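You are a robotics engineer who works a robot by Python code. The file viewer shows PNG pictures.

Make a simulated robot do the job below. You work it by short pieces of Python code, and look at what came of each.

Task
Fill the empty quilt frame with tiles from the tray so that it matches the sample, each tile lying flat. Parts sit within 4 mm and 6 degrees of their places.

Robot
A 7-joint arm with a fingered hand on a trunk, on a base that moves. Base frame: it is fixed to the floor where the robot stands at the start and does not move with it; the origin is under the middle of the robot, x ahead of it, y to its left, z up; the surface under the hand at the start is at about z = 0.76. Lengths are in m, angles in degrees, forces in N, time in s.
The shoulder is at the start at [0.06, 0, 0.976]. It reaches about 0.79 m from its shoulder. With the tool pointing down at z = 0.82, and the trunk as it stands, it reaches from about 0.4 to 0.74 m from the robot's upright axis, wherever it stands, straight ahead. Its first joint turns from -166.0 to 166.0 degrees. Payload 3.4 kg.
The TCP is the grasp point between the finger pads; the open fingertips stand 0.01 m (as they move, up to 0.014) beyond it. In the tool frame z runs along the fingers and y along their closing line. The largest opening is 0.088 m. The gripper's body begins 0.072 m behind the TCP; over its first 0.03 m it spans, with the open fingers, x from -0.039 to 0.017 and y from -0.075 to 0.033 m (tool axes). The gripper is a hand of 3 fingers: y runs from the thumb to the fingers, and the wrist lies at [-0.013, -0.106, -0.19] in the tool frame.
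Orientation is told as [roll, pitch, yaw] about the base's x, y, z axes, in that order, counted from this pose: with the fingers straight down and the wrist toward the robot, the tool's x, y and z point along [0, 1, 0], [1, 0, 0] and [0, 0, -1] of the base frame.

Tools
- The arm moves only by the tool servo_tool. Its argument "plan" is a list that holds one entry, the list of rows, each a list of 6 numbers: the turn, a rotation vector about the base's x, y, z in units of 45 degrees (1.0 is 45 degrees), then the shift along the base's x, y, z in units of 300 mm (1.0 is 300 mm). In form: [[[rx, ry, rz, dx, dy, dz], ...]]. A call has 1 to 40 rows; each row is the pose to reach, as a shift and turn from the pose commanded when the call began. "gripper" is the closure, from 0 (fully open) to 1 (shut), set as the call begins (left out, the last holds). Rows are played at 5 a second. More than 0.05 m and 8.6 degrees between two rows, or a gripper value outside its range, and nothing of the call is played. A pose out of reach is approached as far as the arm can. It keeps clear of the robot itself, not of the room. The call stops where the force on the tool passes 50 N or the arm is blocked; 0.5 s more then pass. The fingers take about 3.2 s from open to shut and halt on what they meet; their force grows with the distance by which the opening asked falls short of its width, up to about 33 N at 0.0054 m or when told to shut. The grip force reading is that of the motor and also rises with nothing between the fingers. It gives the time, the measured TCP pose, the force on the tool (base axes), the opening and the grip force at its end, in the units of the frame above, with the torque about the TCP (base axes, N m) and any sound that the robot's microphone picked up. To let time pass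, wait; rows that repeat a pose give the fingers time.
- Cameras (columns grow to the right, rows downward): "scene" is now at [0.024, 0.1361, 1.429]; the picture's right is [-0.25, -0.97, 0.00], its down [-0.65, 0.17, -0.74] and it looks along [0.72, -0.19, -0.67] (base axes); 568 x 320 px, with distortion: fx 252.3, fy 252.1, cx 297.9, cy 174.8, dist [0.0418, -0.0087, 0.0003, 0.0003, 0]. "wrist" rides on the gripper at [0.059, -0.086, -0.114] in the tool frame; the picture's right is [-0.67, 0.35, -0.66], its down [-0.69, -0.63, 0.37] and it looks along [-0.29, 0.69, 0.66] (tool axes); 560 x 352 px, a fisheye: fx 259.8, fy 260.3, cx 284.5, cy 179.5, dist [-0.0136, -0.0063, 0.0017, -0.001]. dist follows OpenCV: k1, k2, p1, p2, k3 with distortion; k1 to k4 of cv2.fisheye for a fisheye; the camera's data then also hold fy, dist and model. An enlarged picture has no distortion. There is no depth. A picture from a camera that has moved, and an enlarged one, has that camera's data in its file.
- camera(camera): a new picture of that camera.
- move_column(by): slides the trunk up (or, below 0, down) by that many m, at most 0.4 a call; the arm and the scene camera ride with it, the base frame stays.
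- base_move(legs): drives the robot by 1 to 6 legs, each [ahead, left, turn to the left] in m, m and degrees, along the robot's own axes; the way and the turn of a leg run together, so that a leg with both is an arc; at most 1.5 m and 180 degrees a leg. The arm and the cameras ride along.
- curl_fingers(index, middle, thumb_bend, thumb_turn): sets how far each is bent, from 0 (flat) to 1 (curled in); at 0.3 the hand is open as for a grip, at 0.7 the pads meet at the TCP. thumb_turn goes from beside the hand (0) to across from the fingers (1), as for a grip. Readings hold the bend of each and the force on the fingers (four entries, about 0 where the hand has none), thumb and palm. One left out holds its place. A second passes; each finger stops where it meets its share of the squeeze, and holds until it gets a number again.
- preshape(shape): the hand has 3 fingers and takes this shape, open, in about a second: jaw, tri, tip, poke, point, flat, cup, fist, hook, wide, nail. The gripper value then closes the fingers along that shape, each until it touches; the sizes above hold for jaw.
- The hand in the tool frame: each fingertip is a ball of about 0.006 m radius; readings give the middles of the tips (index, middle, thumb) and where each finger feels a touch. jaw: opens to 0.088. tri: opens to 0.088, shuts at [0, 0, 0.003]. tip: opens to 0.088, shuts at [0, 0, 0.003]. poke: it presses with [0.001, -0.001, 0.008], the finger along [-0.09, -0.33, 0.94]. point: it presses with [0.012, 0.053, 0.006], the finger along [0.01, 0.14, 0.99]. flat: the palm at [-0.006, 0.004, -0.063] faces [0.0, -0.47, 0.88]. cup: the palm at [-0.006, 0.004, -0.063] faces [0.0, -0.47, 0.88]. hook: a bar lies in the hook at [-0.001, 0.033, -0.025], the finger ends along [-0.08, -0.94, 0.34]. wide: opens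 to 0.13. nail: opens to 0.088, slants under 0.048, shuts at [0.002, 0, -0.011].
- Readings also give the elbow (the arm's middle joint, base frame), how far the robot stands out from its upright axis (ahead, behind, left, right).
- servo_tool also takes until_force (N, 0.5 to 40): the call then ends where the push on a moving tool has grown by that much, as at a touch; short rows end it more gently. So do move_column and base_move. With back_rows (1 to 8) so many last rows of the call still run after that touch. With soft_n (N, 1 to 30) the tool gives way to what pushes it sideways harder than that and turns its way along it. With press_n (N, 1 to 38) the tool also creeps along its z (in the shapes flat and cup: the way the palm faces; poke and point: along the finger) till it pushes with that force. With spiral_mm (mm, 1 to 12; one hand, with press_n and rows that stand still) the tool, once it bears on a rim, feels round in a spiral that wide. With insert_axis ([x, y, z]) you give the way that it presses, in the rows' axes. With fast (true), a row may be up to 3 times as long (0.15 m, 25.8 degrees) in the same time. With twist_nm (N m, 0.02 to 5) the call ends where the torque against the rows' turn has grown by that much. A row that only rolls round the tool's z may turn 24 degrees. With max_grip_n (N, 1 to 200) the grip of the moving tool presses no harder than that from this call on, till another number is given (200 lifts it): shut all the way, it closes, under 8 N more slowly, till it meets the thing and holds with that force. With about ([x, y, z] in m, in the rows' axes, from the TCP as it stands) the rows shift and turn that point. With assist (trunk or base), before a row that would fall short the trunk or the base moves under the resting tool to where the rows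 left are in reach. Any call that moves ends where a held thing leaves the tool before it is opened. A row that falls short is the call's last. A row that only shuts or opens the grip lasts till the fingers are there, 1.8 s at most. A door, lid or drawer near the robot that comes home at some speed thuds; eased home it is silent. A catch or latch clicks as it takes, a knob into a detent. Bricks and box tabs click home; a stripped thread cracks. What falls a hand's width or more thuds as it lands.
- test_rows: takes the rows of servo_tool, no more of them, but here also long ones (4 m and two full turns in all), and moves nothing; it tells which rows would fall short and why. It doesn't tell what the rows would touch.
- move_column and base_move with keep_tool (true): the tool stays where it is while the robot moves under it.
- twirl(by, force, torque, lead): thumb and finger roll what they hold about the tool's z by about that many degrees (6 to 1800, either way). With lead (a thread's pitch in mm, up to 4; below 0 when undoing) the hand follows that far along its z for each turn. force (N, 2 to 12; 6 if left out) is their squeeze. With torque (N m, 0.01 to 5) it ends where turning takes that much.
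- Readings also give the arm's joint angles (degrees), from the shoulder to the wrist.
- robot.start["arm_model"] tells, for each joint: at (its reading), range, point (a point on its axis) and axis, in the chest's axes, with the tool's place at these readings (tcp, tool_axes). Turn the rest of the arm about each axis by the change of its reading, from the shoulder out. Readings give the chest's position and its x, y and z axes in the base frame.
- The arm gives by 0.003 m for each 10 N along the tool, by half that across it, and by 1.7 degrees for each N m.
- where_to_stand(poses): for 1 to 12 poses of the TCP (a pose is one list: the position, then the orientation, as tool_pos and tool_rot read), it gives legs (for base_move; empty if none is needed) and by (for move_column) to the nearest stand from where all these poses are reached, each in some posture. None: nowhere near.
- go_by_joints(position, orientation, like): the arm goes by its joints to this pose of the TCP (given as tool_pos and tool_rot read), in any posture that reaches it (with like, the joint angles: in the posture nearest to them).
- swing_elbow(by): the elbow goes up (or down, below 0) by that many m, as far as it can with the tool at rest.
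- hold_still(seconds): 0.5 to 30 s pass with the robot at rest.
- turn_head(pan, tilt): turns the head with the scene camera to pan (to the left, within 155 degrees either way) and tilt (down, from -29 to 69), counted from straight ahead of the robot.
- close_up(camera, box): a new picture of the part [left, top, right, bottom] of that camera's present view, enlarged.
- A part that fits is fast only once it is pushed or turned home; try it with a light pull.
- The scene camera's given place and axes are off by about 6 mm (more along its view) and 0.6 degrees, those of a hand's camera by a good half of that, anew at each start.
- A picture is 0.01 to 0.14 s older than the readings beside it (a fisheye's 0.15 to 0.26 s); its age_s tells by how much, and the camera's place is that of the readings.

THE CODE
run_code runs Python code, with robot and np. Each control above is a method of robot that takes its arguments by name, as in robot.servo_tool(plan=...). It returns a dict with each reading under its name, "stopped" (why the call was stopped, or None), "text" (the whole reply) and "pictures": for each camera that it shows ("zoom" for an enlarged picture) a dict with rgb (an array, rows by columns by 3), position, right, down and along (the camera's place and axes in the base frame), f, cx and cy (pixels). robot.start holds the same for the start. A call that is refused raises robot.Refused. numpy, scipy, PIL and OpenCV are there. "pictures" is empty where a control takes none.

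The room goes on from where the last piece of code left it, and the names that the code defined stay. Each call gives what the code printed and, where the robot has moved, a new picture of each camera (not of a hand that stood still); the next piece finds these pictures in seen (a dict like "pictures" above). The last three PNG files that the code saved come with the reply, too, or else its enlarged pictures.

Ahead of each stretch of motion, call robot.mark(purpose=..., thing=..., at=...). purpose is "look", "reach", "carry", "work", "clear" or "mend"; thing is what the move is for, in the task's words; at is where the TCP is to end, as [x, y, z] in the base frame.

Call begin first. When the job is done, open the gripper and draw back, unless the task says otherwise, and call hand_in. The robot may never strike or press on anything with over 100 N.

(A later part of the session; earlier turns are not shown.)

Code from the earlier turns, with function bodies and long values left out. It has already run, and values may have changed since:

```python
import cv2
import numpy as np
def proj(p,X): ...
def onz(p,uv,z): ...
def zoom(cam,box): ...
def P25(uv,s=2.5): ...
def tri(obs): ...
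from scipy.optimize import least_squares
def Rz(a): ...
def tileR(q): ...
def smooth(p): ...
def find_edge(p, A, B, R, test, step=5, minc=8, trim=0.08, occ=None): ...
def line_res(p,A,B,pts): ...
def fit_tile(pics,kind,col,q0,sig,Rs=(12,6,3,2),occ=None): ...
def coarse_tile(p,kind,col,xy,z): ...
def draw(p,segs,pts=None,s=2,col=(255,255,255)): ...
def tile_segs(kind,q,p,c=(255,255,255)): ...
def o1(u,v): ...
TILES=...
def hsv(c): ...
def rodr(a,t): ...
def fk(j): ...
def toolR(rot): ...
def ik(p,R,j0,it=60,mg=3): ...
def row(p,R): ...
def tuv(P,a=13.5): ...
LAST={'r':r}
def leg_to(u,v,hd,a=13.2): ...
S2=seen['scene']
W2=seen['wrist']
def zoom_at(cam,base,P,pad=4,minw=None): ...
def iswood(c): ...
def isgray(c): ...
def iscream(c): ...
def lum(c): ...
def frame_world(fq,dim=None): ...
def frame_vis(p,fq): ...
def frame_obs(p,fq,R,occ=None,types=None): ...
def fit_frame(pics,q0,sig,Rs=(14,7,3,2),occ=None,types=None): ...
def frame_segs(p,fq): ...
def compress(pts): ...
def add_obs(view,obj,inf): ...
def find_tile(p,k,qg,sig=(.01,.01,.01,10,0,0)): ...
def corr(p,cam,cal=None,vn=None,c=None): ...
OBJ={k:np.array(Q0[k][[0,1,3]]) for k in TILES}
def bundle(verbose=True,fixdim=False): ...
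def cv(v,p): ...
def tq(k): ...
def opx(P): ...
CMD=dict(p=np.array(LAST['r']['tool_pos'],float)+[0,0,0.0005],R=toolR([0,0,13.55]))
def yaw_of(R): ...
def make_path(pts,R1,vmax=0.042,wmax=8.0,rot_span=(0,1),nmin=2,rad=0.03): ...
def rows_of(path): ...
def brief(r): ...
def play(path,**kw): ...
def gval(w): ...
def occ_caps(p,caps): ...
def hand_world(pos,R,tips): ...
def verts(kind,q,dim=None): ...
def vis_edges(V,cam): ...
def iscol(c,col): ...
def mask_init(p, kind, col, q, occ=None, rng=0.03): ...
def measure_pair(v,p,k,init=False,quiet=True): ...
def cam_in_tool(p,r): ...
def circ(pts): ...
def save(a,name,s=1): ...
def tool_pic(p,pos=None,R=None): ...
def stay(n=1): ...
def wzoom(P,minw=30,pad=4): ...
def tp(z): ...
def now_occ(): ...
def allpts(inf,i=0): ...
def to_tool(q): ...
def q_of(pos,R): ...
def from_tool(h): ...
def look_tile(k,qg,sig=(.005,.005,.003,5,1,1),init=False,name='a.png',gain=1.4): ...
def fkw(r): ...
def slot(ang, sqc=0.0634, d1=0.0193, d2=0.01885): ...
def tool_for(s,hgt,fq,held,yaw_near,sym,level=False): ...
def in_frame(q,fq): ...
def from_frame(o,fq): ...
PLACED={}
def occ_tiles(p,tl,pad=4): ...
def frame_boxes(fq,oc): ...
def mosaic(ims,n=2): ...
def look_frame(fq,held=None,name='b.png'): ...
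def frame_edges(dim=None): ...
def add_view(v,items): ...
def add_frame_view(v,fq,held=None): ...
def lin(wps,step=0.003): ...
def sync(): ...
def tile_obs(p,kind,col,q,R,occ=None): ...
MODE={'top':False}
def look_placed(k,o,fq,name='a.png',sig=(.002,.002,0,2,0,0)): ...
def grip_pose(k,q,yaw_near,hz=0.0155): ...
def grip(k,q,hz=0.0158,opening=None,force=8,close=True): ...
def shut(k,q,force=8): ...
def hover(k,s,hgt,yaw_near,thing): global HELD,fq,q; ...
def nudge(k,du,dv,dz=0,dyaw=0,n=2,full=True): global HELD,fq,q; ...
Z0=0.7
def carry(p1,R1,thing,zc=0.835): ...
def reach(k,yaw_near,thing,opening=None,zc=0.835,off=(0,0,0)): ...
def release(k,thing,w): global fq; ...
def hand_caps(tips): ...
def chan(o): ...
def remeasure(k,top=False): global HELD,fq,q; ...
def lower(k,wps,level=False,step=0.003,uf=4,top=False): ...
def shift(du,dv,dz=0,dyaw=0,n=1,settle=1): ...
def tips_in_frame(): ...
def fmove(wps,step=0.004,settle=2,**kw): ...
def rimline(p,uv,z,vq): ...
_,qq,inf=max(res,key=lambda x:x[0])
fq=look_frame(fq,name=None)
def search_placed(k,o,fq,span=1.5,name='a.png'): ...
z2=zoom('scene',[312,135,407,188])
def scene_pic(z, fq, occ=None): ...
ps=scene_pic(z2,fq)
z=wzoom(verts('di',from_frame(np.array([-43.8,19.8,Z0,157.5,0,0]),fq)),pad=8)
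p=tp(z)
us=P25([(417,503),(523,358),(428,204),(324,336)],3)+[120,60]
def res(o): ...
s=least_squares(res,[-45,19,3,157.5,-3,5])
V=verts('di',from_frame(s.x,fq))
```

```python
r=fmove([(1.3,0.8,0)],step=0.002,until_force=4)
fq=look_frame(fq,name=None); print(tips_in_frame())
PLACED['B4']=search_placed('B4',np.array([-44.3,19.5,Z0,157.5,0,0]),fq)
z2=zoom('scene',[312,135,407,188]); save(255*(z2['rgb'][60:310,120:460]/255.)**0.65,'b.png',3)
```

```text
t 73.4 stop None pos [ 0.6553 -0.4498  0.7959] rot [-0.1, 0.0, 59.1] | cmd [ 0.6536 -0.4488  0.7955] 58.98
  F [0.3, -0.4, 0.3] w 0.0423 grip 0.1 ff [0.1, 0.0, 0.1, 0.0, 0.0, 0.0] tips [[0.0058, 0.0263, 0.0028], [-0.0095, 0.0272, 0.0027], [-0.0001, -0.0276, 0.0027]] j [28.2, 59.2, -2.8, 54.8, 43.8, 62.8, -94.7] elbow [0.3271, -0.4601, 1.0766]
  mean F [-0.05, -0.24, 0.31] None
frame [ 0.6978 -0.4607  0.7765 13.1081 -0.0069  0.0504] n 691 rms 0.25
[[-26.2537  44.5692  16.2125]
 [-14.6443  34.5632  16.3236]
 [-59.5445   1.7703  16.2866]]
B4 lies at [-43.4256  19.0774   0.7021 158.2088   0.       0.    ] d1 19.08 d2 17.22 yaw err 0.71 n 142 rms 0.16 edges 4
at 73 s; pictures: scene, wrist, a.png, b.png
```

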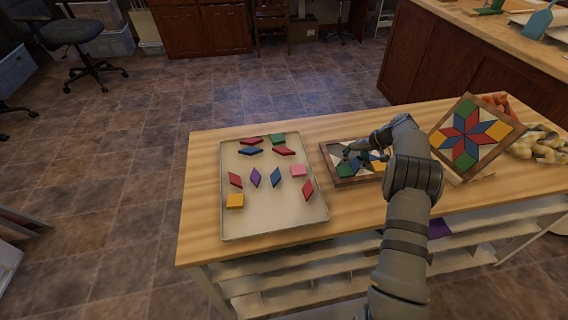

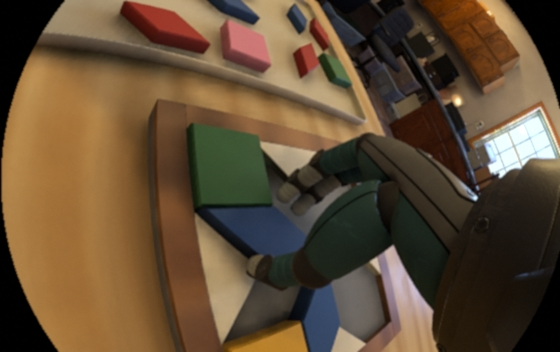

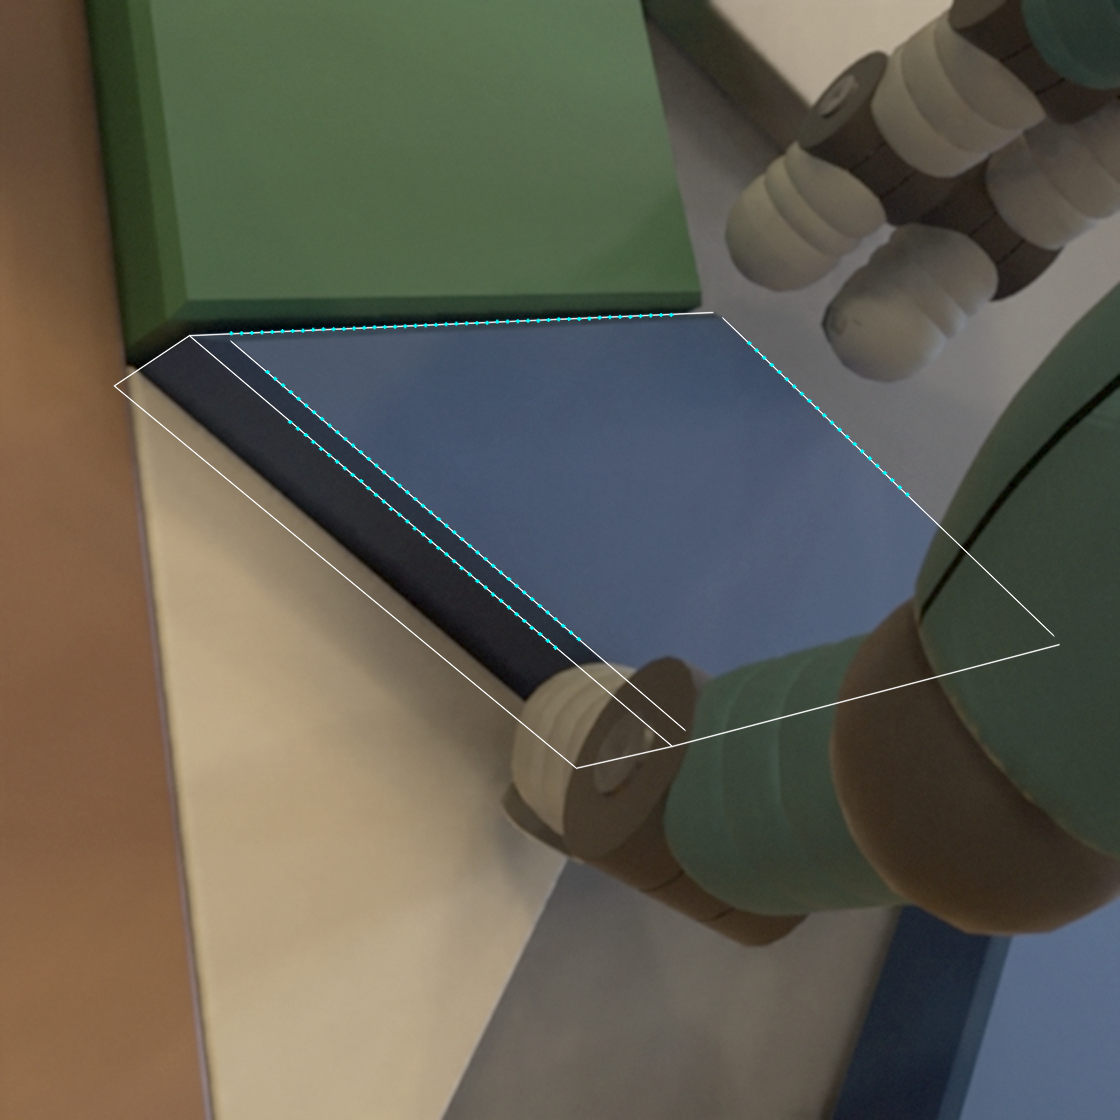

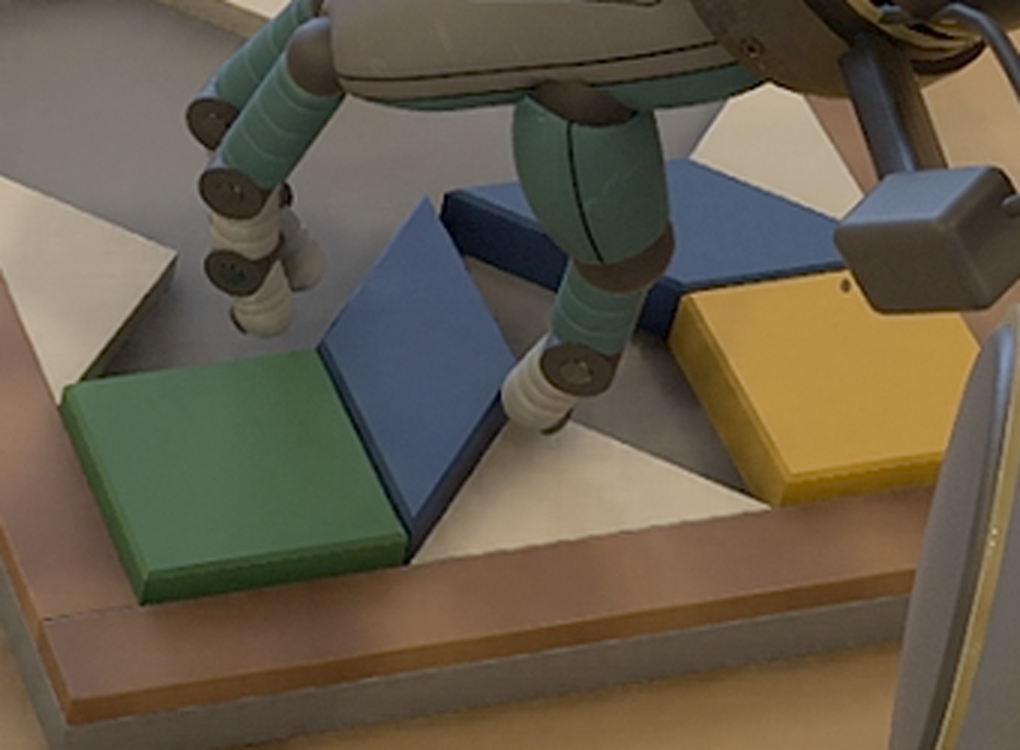

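```python
robot.mark(purpose='work',thing='blue diamond tile',at=(CMD['p']+tileR(fq)@[-0.0041,-0.0098,0.0003]).tolist())
r=fmove([(1.0,-8.9,0.3),(-2.0,-9.4,0.3),(-4.1,-9.8,0.3)],step=0.005,until_force=3)
fq=look_frame(fq,name=None); print(tips_in_frame())
PLACED['B4']=search_placed('B4',np.array([-45.2,18.4,Z0,157.5,0,0]),fq,span=1)
```

```text
t 74.8 stop None pos [ 0.6541 -0.459   0.7967] rot [-0.1, -0.1, 59.1] | cmd [ 0.6518 -0.4593  0.7958] 58.98
  F [-0.8, -0.1, 0.4] w 0.0424 grip 0.0 ff [0.3, 0.0, 0.0, 0.0, 0.1, 0.1] tips [[0.0058, 0.0263, 0.0028], [-0.0095, 0.0272, 0.0027], [-0.0001, -0.0276, 0.0027]] j [29.2, 59.6, -2.8, 54.0, 43.7, 63.8, -95.1] elbow [0.3269, -0.4656, 1.0808]
  mean F [-0.39, -0.23, 0.33] None
frame [ 0.697  -0.4617  0.7759 13.142  -0.0682  0.0525] n 687 rms 0.2
[[-29.2844  35.5652  17.146 ]
 [-17.681   25.5522  17.25  ]
 [-62.6005  -7.2141  17.1665]]
B4 lies at [-44.4538  18.5279   0.7    158.3759   0.      -0.    ] d1 18.53 d2 18.33 yaw err 0.88 n 164 rms 0.14 edges 4
at 75 s; pictures: scene, wrist, a.png
```

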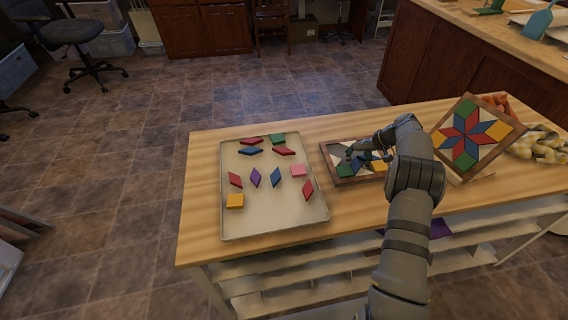

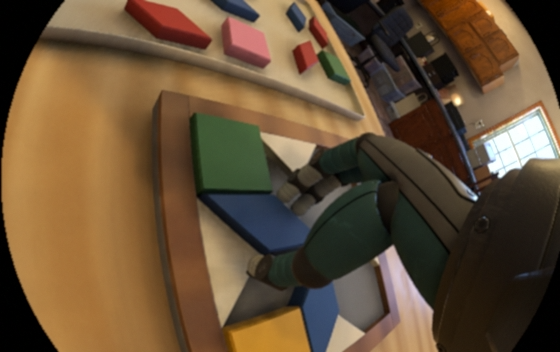

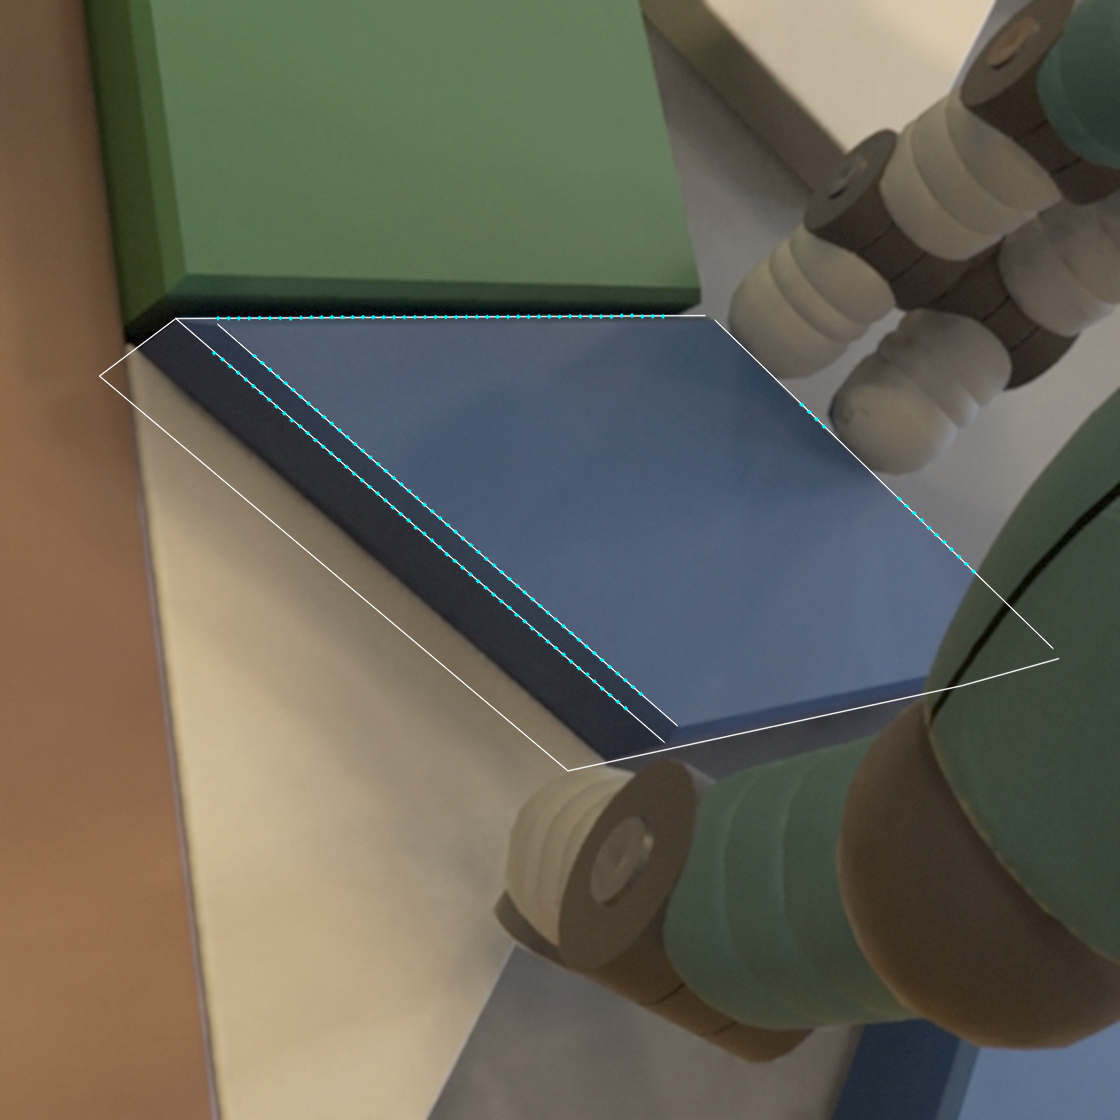

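```python
r=fmove([(-2.0,0.1,-0.4)],step=0.003,until_force=3)
fq=look_frame(fq,name=None); print(tips_in_frame())
PLACED['B4']=search_placed('B4',np.array([-45.2,18.3,Z0,157.6,0,0]),fq,span=1)
```

```text
t 75.7 stop None pos [ 0.6517 -0.4593  0.7963] rot [-0.1, -0.1, 59.1] | cmd [ 0.6499 -0.4596  0.7954] 58.98
  F [0.8, 1.0, 0.4] w 0.0423 grip 0.0 ff [0.6, 0.4, 0.0, 0.0, 0.0, 0.1] tips [[0.005, 0.0281, 0.0029], [-0.0095, 0.0272, 0.0027], [-0.0001, -0.0276, 0.0027]] j [29.4, 59.1, -2.7, 54.9, 43.7, 63.5, -95.5] elbow [0.3267, -0.467, 1.0832]
  mean F [0.5, 0.55, 0.21] [[0.005, 0.0228, 0.0067], [-0.009, 0.0227, 0.0048], None]
frame [ 0.6971 -0.4614  0.7756 13.1228 -0.0579  0.0877] n 665 rms 0.19
[[-29.6366  36.0795  16.8502]
 [-19.8577  25.3357  17.0602]
 [-64.7662  -7.4457  16.9621]]
B4 lies at [-45.1451  18.2711   0.6984 157.4694   0.       0.    ] d1 18.27 d2 19.00 yaw err -0.03 n 163 rms 0.12 edges 4
at 76 s; pictures: scene, wrist, a.png
```

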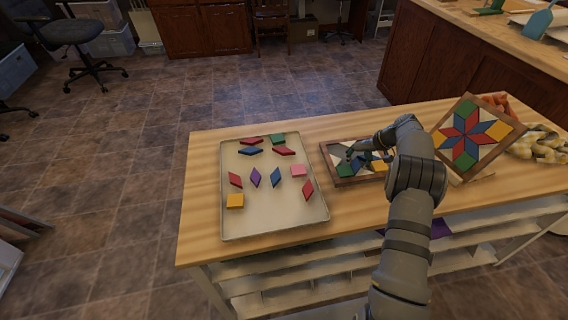

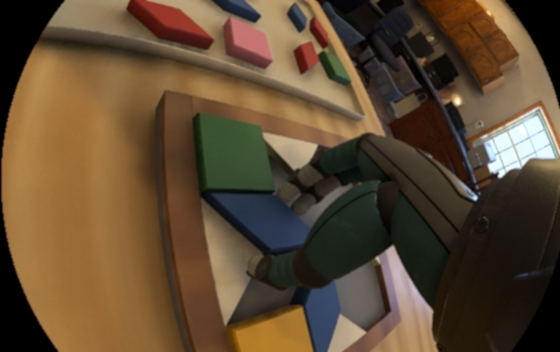

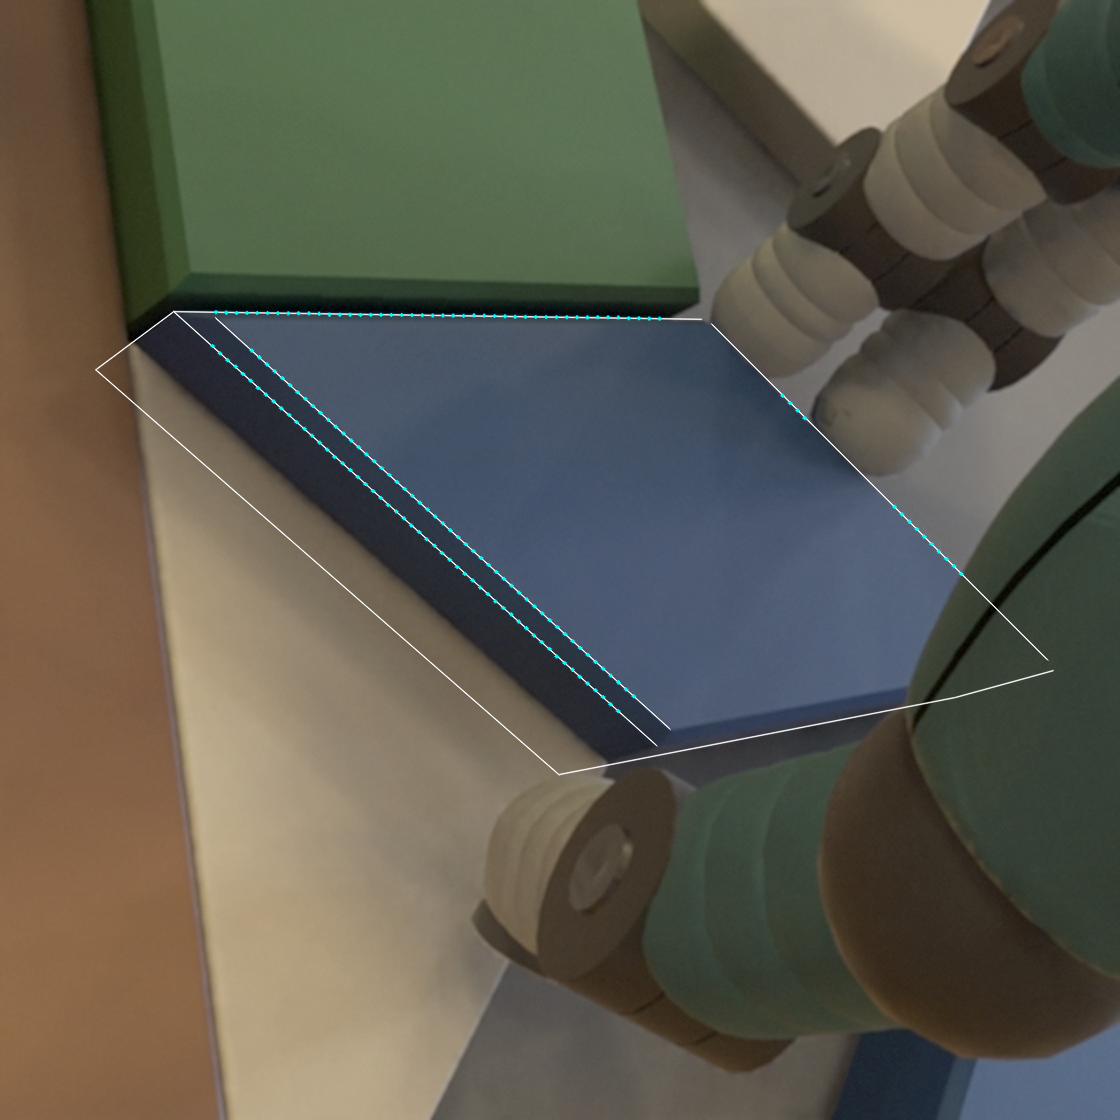

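```python
def ortho_t(p,ur,vr,z,res):
    us=np.arange(ur[1],ur[0],-res); vs=np.arange(vr[1],vr[0],-res); V,U=np.meshgrid(vs,us); P=np.c_[U.ravel(),V.ravel(),np.full(U.size,z)]@Rz(13.2).T
    uv=proj(p,P).astype(np.float32).reshape(U.shape+(2,)); im=cv2.remap(np.ascontiguousarray(p['rgb']),uv[...,0],uv[...,1],cv2.INTER_CUBIC); im=(255*(im/255.)**0.6).astype(np.uint8)
    for u in np.arange(0.15,ur[1],0.05):
        y=int((ur[1]-u)/res); cv2.line(im,(0,y),(im.shape[1],y),(255,255,0),1) if abs(u-0.3)<1e-6 else cv2.line(im,(0,y),(30,y),(255,255,0),1); cv2.putText(im,'%.2f'%u,(32,y+4),0,0.4,(255,255,0))
    return im
save(np.vstack([np.hstack([ortho_t(p,(0.12,0.5),(-0.8,0.0),z,0.0012) for p in (cv('w2',W2),cv('s2',S2))]) for z in (0.1,0.2,0.3)]),'a.png')
```

```text
at 76 s; pictures: a.png
```

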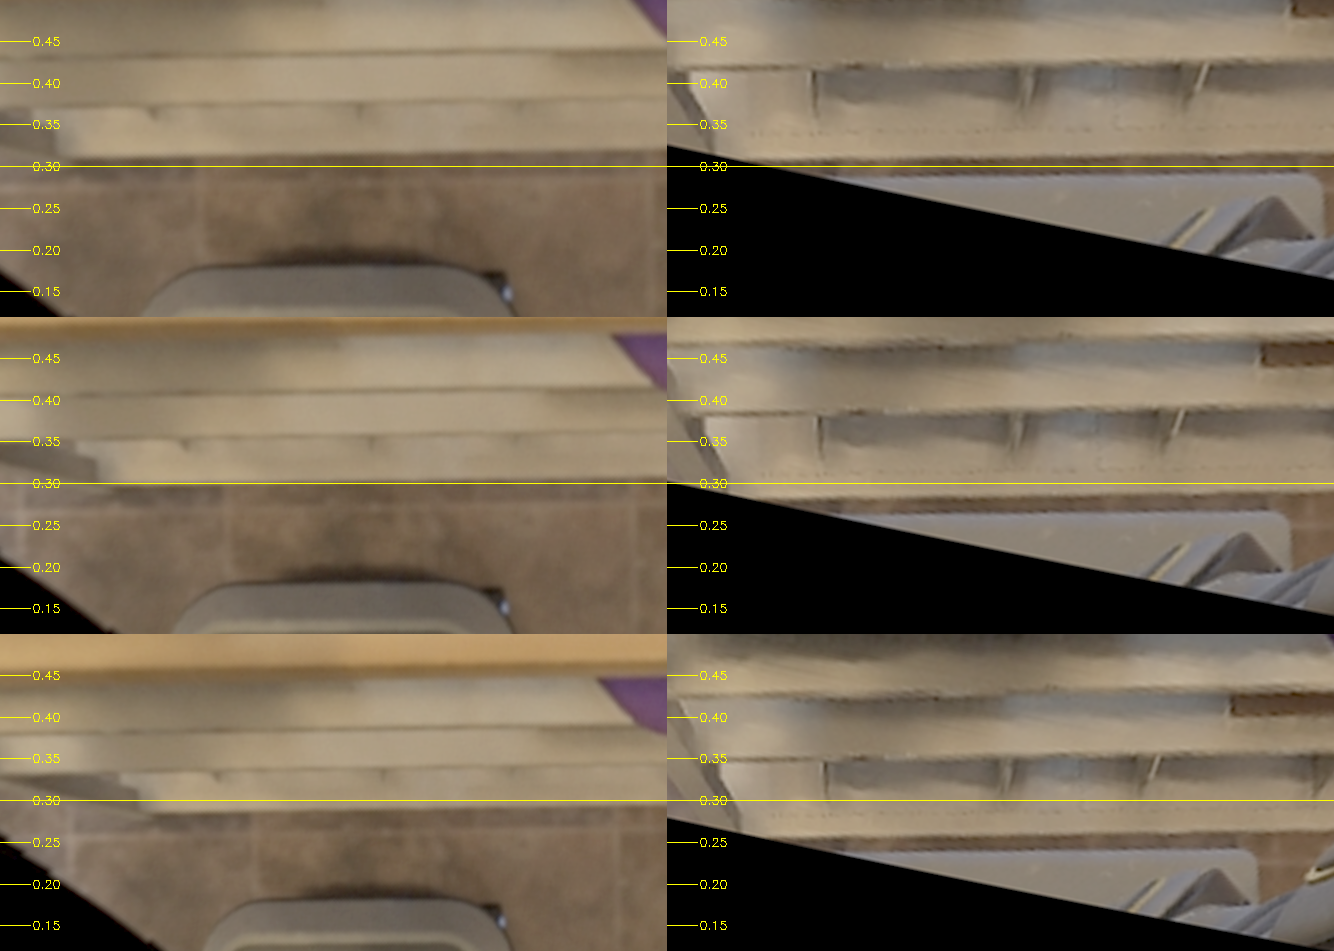

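```python
g,R=grip_pose('G1',tq('G1'),21); dB=Rz(13.6)@[0.112,0.06,0]
robot.mark(purpose='reach',thing='green square tile',at=g.tolist())
p0=CMD['p']; mid=np.r_[(g-dB)[:2],0.835]
path=make_path([[p0[0]+0.003,p0[1]+0.003,0.84],mid],R,vmax=0.045,rot_span=(0.15,1),rad=0.025); assert robot.test_rows(plan=[rows_of(path)])['text'].startswith('every')
r=play(path,gripper=gval(0.064)); s0=sync(); h0=r['robot x, y, heading'][2]
r=robot.base_move(legs=[[0.112,0.06,0]]); LAST['r']=r; print(r['stopped'],r['robot x, y, heading'],r['chest position'])
CMD['R']=Rz(r['robot x, y, heading'][2]-h0)@CMD['R']; CMD['p']=CMD['p']+sync()-s0; brief(r)
path=make_path([g+R@[0,-0.008,-0.024]],R,vmax=0.012); r=play(path+path[-1:]*2)
q=look_tile('G1',tq('G1'),sig=(.005,.005,.002,5,.4,.4),init=True)
ZG=zoom('wrist',[190,110,340,260]); save(ZG['rgb']*1.3,'b.png',2)
```

```text
t 78.2 stop None pos [ 0.7122 -0.249   0.8353] rot [-0.2, 0.1, 21.2] | cmd [ 0.7109 -0.2495  0.835 ] 21.03
  F [0.2, 0.3, -0.4] w 0.0624 grip 0.0 ff [0.0, 0.1, 0.1, 0.1, 0.0, 0.0] tips [[0.0049, 0.0375, 0.0036], [-0.0091, 0.0378, 0.003], [-0.0009, -0.039, 0.002]] j [-7.0, 55.5, -19.7, 56.2, 35.1, 36.6, -29.2] elbow [0.3157, -0.3283, 1.0956]
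None [0.1276, -0.3253, 13.4] [0.1285, -0.3263, 0.977]
t 79.5 stop None pos [ 0.8076 -0.165   0.8359] rot [-0.2, 0.0, 21.2] | cmd [ 0.8055 -0.1646  0.8352] 20.83
  F [0.3, -0.6, 0.0] w 0.0624 grip 0.0 ff [0.0, 0.1, 0.0, 0.0, 0.0, 0.0] tips [[0.0049, 0.0375, 0.0036], [-0.0091, 0.0378, 0.003], [-0.0009, -0.039, 0.002]] j [-6.9, 55.4, -19.7, 56.2, 35.1, 36.6, -29.3] elbow [0.4099, -0.2424, 1.0991]
t 80.9 stop None pos [ 0.7979 -0.1678  0.8038] rot [-0.2, 0.1, 21.2] | cmd [ 0.7982 -0.1678  0.8035] 21.03
  F [-0.3, -0.2, -1.0] w 0.0624 grip 0.1 ff [0.1, 0.0, 0.0, 0.1, 0.1, 0.0] tips [[0.0049, 0.0375, 0.0036], [-0.0091, 0.0378, 0.003], [-0.0009, -0.039, 0.002]] j [-6.1, 55.5, -16.9, 61.7, 36.4, 31.0, -32.9] elbow [0.4122, -0.2442, 1.0979]
G1 [ 0.8072 -0.1673  0.7641 20.6462  0.0159 -0.6084] n 335 rms 0.31 edges 9 f 1122.2 in tool [-2.8095  8.61   39.4103]
at 81 s; pictures: scene, wrist, a.png, b.png
```

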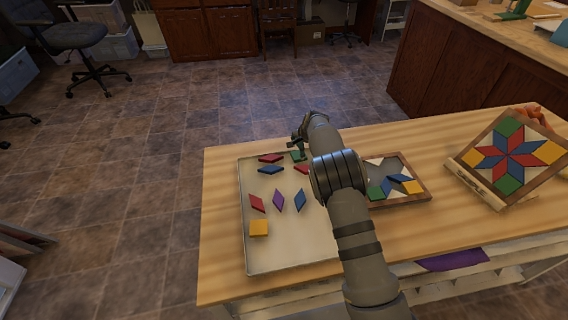

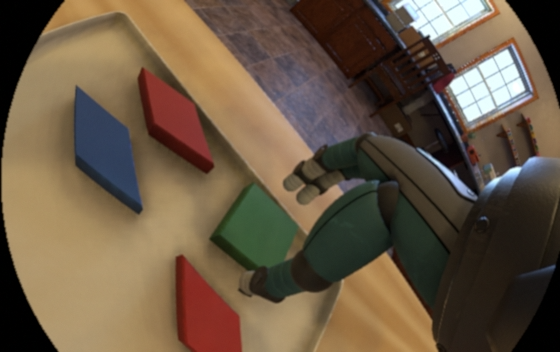

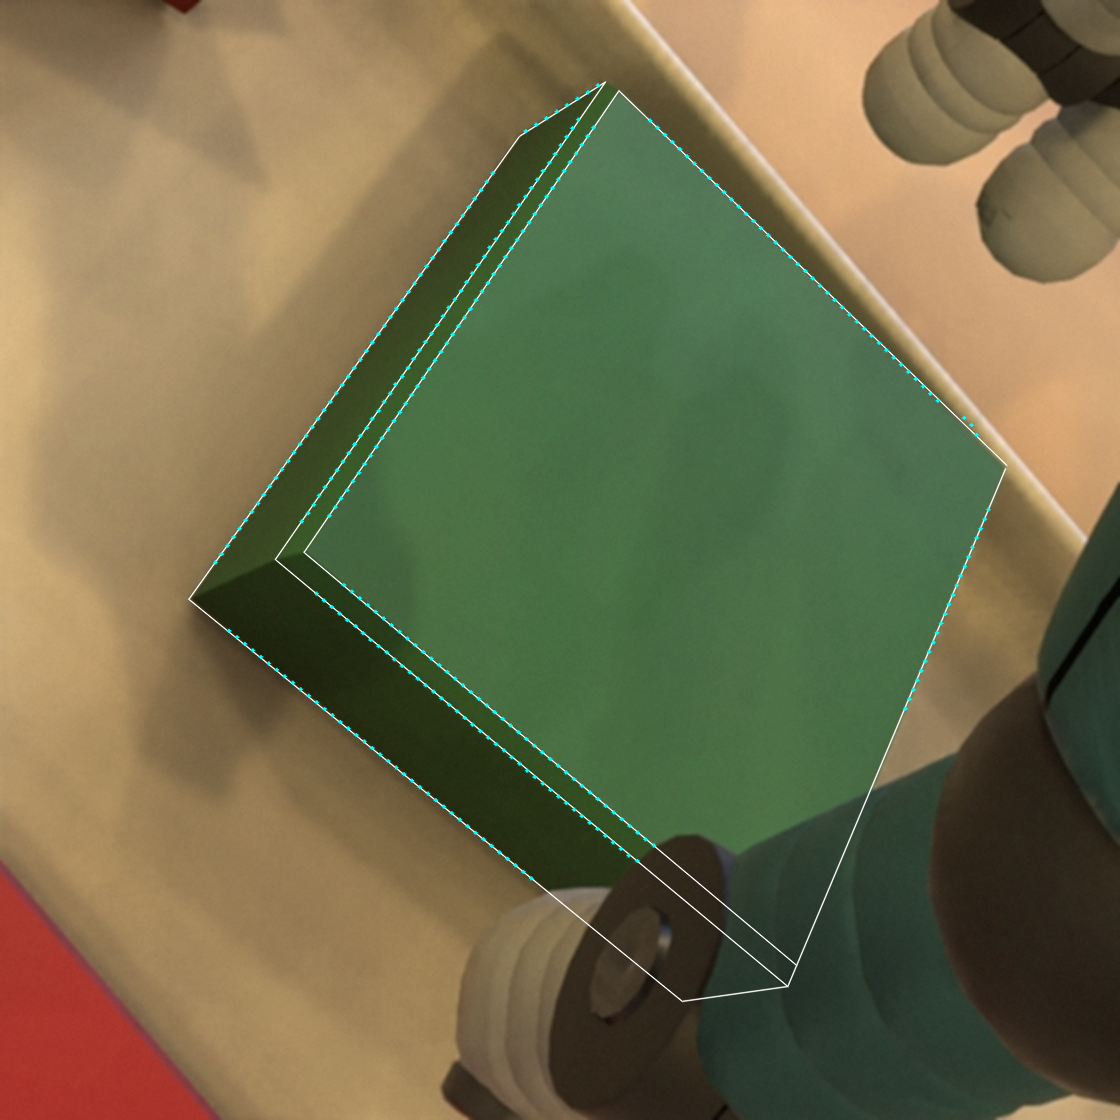

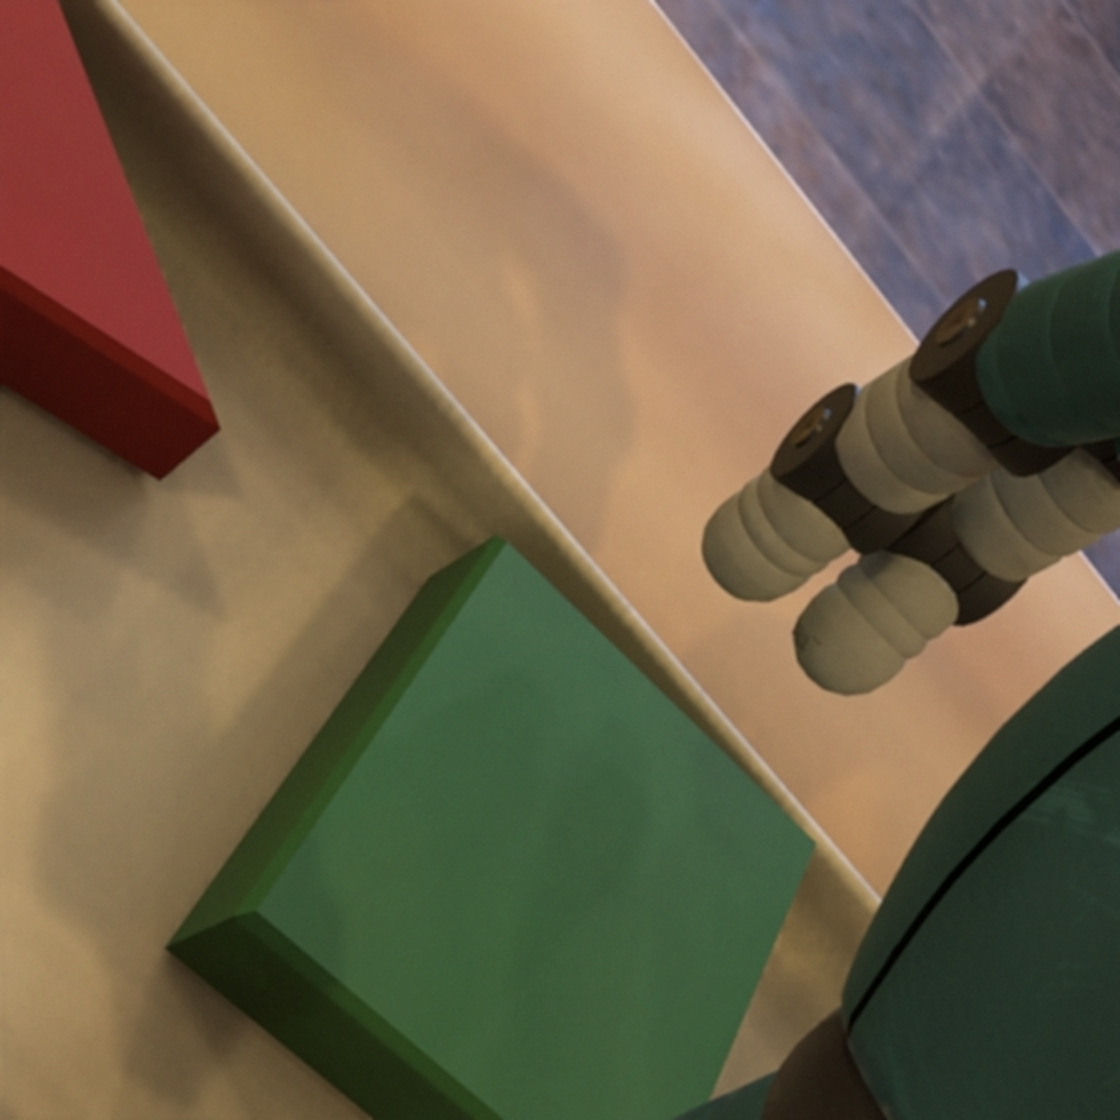

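```python
qG=q.copy(); g,R=grip_pose('G1',qG,21)
P=onz(tp(ZG),P25([(120,5),(875,895)],2),qG[2]+0.014); RIMF=P.copy(); L=(P-qG[:3])@R; print('rim crest ahead of tile middle',np.interp([0.007,-0.007],L[::-1,0],L[::-1,1]))
for k in ('R2','R1','B1'):
    qq=look_tile(k,tq(k),sig=(.005,.005,.002,5,.4,.4),init=True,name=None); OBJ[k]=qq[[0,1,3]]
print('R2 corners',(verts('di',tq('R2'))[:4]-qG[:3])@R*1000)
a=qG[:3]+R@[0.002,-0.0045,-0.0228]; b=qG[:3]+R@[0.002,-0.0075,-0.0217]; c=qG[:3]+R@[0.002,-0.0178,-0.0215]
robot.mark(purpose='work',thing='green square tile',at=c.tolist())
path=make_path([a+[0,0,0.008],a],R,vmax=0.007,rad=0.002)+[(b,R)]+[(b+(c-b)*t,R) for t in (0.35,0.7,1)]
p0=CMD['p'].copy(); s0=sync()
r=play(path+path[-1:],until_force=5,gripper=gval(0.056)); print(r.get('touch'))
if r['stopped']: CMD['p']=p0+sync()-s0
qg=qG.copy(); qg[:3]+=R@[0,-0.013,0]
q=look_tile('G1',qg,sig=(.005,.005,.002,8,.4,.4),init=True); print(R.T@(q-qG)[:3]*1000)
```

```text
rim crest ahead of tile middle [0.031  0.0293]
shifted by [ 0.    -0.004]
R2 [ 0.7362 -0.1963  0.7644 76.4867 -0.1674 -0.3244] n 359 rms 0.24 edges 8 f 959.6 in tool [ -4.3921 -68.0383  39.0937]
R1 [  0.7893  -0.0667   0.7645 101.3523   0.2816  -0.5887] n 396 rms 0.17 edges 10 f 924.5 in tool [97.5624 27.9796 39.0318]
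B1 [ 0.7332 -0.0714  0.7646 97.7248  0.0951 -0.2209] n 265 rms 0.15 edges 8 f 681.9 in tool [113.2711 -26.0318  38.8951]
R2 corners [[  36.8634  -50.1962  -13.3103]
 [   8.8511  -92.7753  -13.3103]
 [ -41.0646 -103.0755  -13.3103]
 [ -13.0523  -60.4964  -13.3103]]
t 83.1 stop None pos [ 0.7891 -0.1715  0.7856] rot [-0.2, 0.1, 21.2] | cmd [ 0.7898 -0.1717  0.7856] 20.65
  F [0.0, 0.8, -0.4] w 0.0556 grip 0.0 ff [0.0, 0.2, 0.0, 0.1, 0.1, 0.0] tips [[0.005, 0.0342, 0.0026], [-0.0089, 0.0332, 0.0028], [0.0001, -0.0352, 0.0035]] j [-5.1, 55.0, -14.7, 65.6, 37.3, 27.4, -35.6] elbow [0.4075, -0.2486, 1.0974]
None
G1 [ 0.7943 -0.1713  0.7643 20.3297  0.0866 -0.6107] n 270 rms 0.24 edges 8 f 1050.6 in tool [-1.1876  4.3427 21.2823]
[  0.8124 -13.4573  -0.2177]
at 83 s; pictures: scene, wrist, a.png
```

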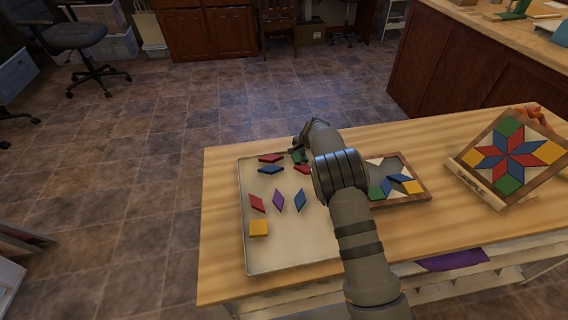

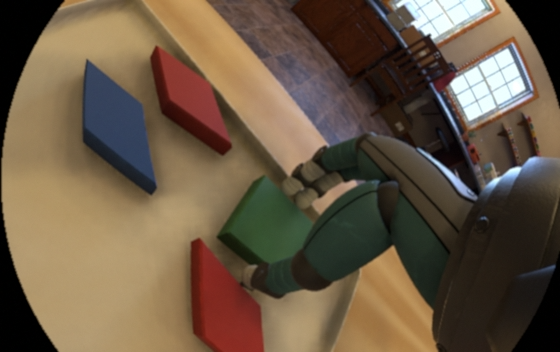

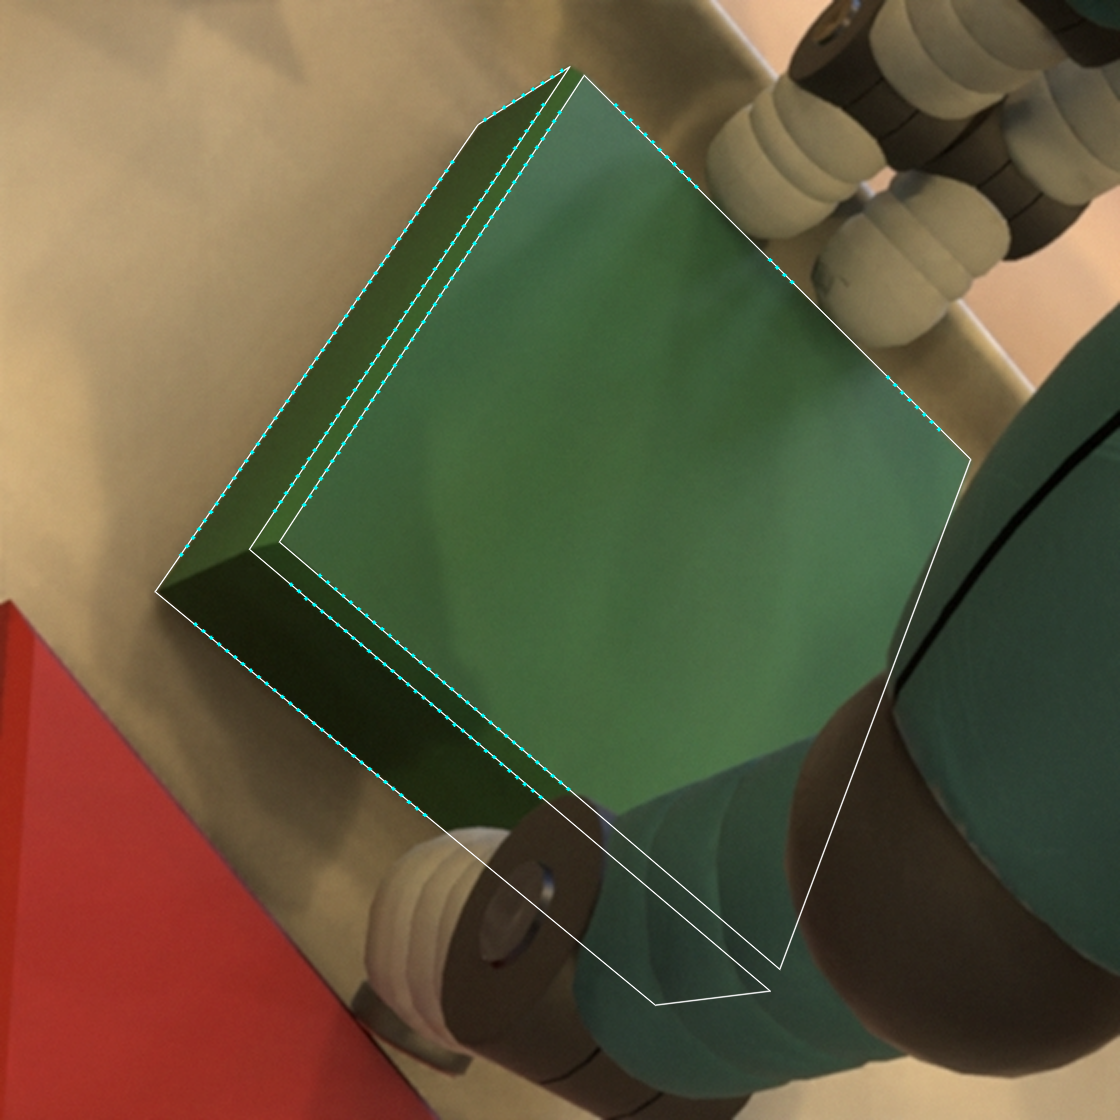

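```python
g,R=grip_pose('G1',q,21,0.0157); g=g+R@[0,-0.0006,0]
robot.mark(purpose='reach',thing='green square tile',at=g.tolist())
p0=CMD['p'].copy(); m1=p0+(g-p0)*[0.6,0.6,0.1]; m2=p0+(g-p0)*[1,1,0.55]
r=play([(m1,R),(m2,R),(g,R)])
assert max(r['finger forces'])<1.2 and np.linalg.norm(r['ft_force'])<2.5
HELD=shut('G1',q)
```

```text
t 84.1 stop None pos [ 0.7956 -0.1703  0.7823] rot [-0.2, 0.2, 20.7] | cmd [ 0.7933 -0.1704  0.78  ] 20.33
  F [0.2, 0.1, 0.5] w 0.0556 grip 0.1 ff [0.2, 0.0, 0.0, 0.0, 0.0, 0.1] tips [[0.005, 0.0342, 0.0026], [-0.0089, 0.0332, 0.0028], [0.0001, -0.0352, 0.0035]] j [-5.3, 56.6, -15.1, 63.8, 37.1, 27.5, -34.5] elbow [0.4141, -0.2452, 1.0934]
t 85.2 stop None pos [ 0.7955 -0.1703  0.7822] rot [-0.2, 0.2, 20.7] | cmd [ 0.7933 -0.1704  0.78  ] 20.33
  F [0.1, -0.3, -0.2] w 0.0469 grip 7.8 ff [4.9, 2.4, 0.0, 0.0, 7.2, 0.1] tips [[0.005, 0.0291, 0.003], [-0.0085, 0.0295, 0.0028], [-0.0005, -0.0299, 0.0032]] j [-5.3, 56.6, -15.1, 63.9, 37.1, 27.4, -34.5] elbow [0.4141, -0.2452, 1.0934]
  touch [[0.0048, 0.0251, 0.0028], [-0.009, 0.0248, 0.0025], [-0.0002, -0.0254, 0.0023]]
G1 [ 0.7935 -0.1715  0.7638 20.7644 -0.0244 -0.4227] n 235 rms 0.32 edges 9 f 1013.3 in tool [-1.1026 -0.277  16.1922]
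at 85 s; pictures: scene, wrist, a.png
```

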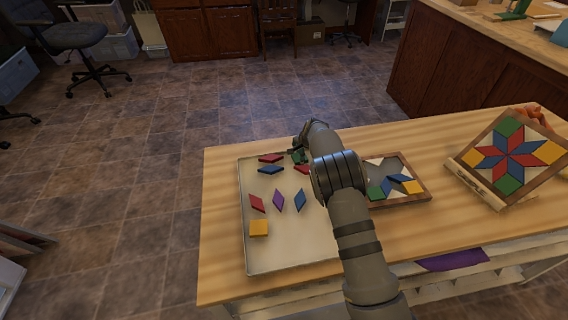

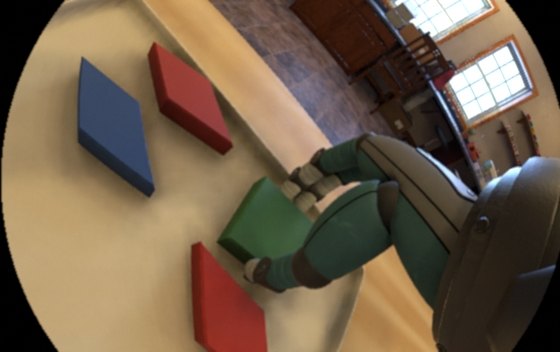

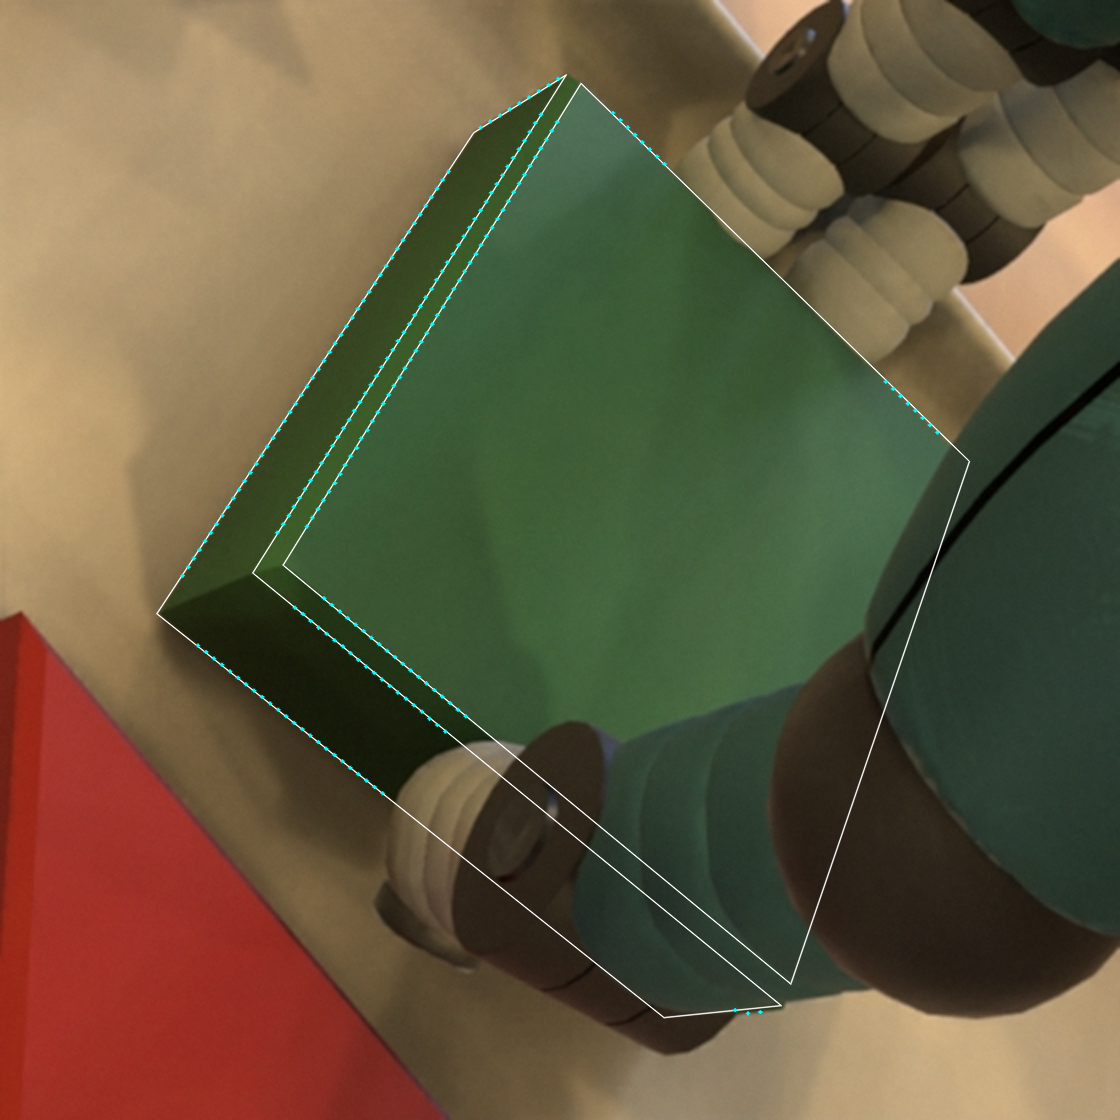

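```python
FQ=np.array([0.6990,-0.4612,0.7760,13.05,0,0])
hover('G1',slot(315,sqc=0.0620),0.012,13,'green square tile')
for k in ('B3','B4'): search_placed(k,PLACED[k],fq,span=0.5,name=None)
```

```text
t 89.1 stop None pos [ 0.774  -0.5072  0.8061] rot [-0.1, 0.2, 12.8] | cmd [ 0.7734 -0.5065  0.8042] 12.62
  F [-0.8, 0.9, -0.5] w 0.0461 grip 7.6 ff [5.1, 2.8, 0.0, 0.0, 7.7, 0.0] tips [[0.0049, 0.0287, 0.0033], [-0.0096, 0.0291, 0.0027], [0.0002, -0.0311, 0.0029]] j [33.7, 58.3, -10.4, 55.0, 44.7, 44.1, -62.8] elbow [0.4102, -0.4016, 1.084]
  touch [[0.0047, 0.0258, 0.0035], [-0.0083, 0.0251, 0.0028], [0.0012, -0.0273, 0.0028]]
G1 [ 0.7731 -0.5077  0.788  13.3907 -0.0103 -0.664 ] n 215 rms 0.25 edges 8 f 1010.5 in tool [-1.1712 -0.6248 16.1776]
frame [ 0.6995 -0.4598  0.7744 12.8463  0.0263 -0.097 ] n 695 rms 0.42
tile in frame [ 61.0579 -63.1248  13.537    0.5445  -0.1617  -0.5447] aim [ 62. -62.   0.]
B3 lies at [-18.7587 -45.6854   0.7023  67.1719  -0.       0.    ] d1 18.76 d2 19.04 yaw err -0.33 n 267 rms 0.21 edges 5
B4 lies at [-45.1077  18.0341   0.6974 157.6205  -0.       0.    ] d1 18.03 d2 19.14 yaw err 0.12 n 191 rms 0.09 edges 5
at 89 s; pictures: scene, wrist, a.png, b.png
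```

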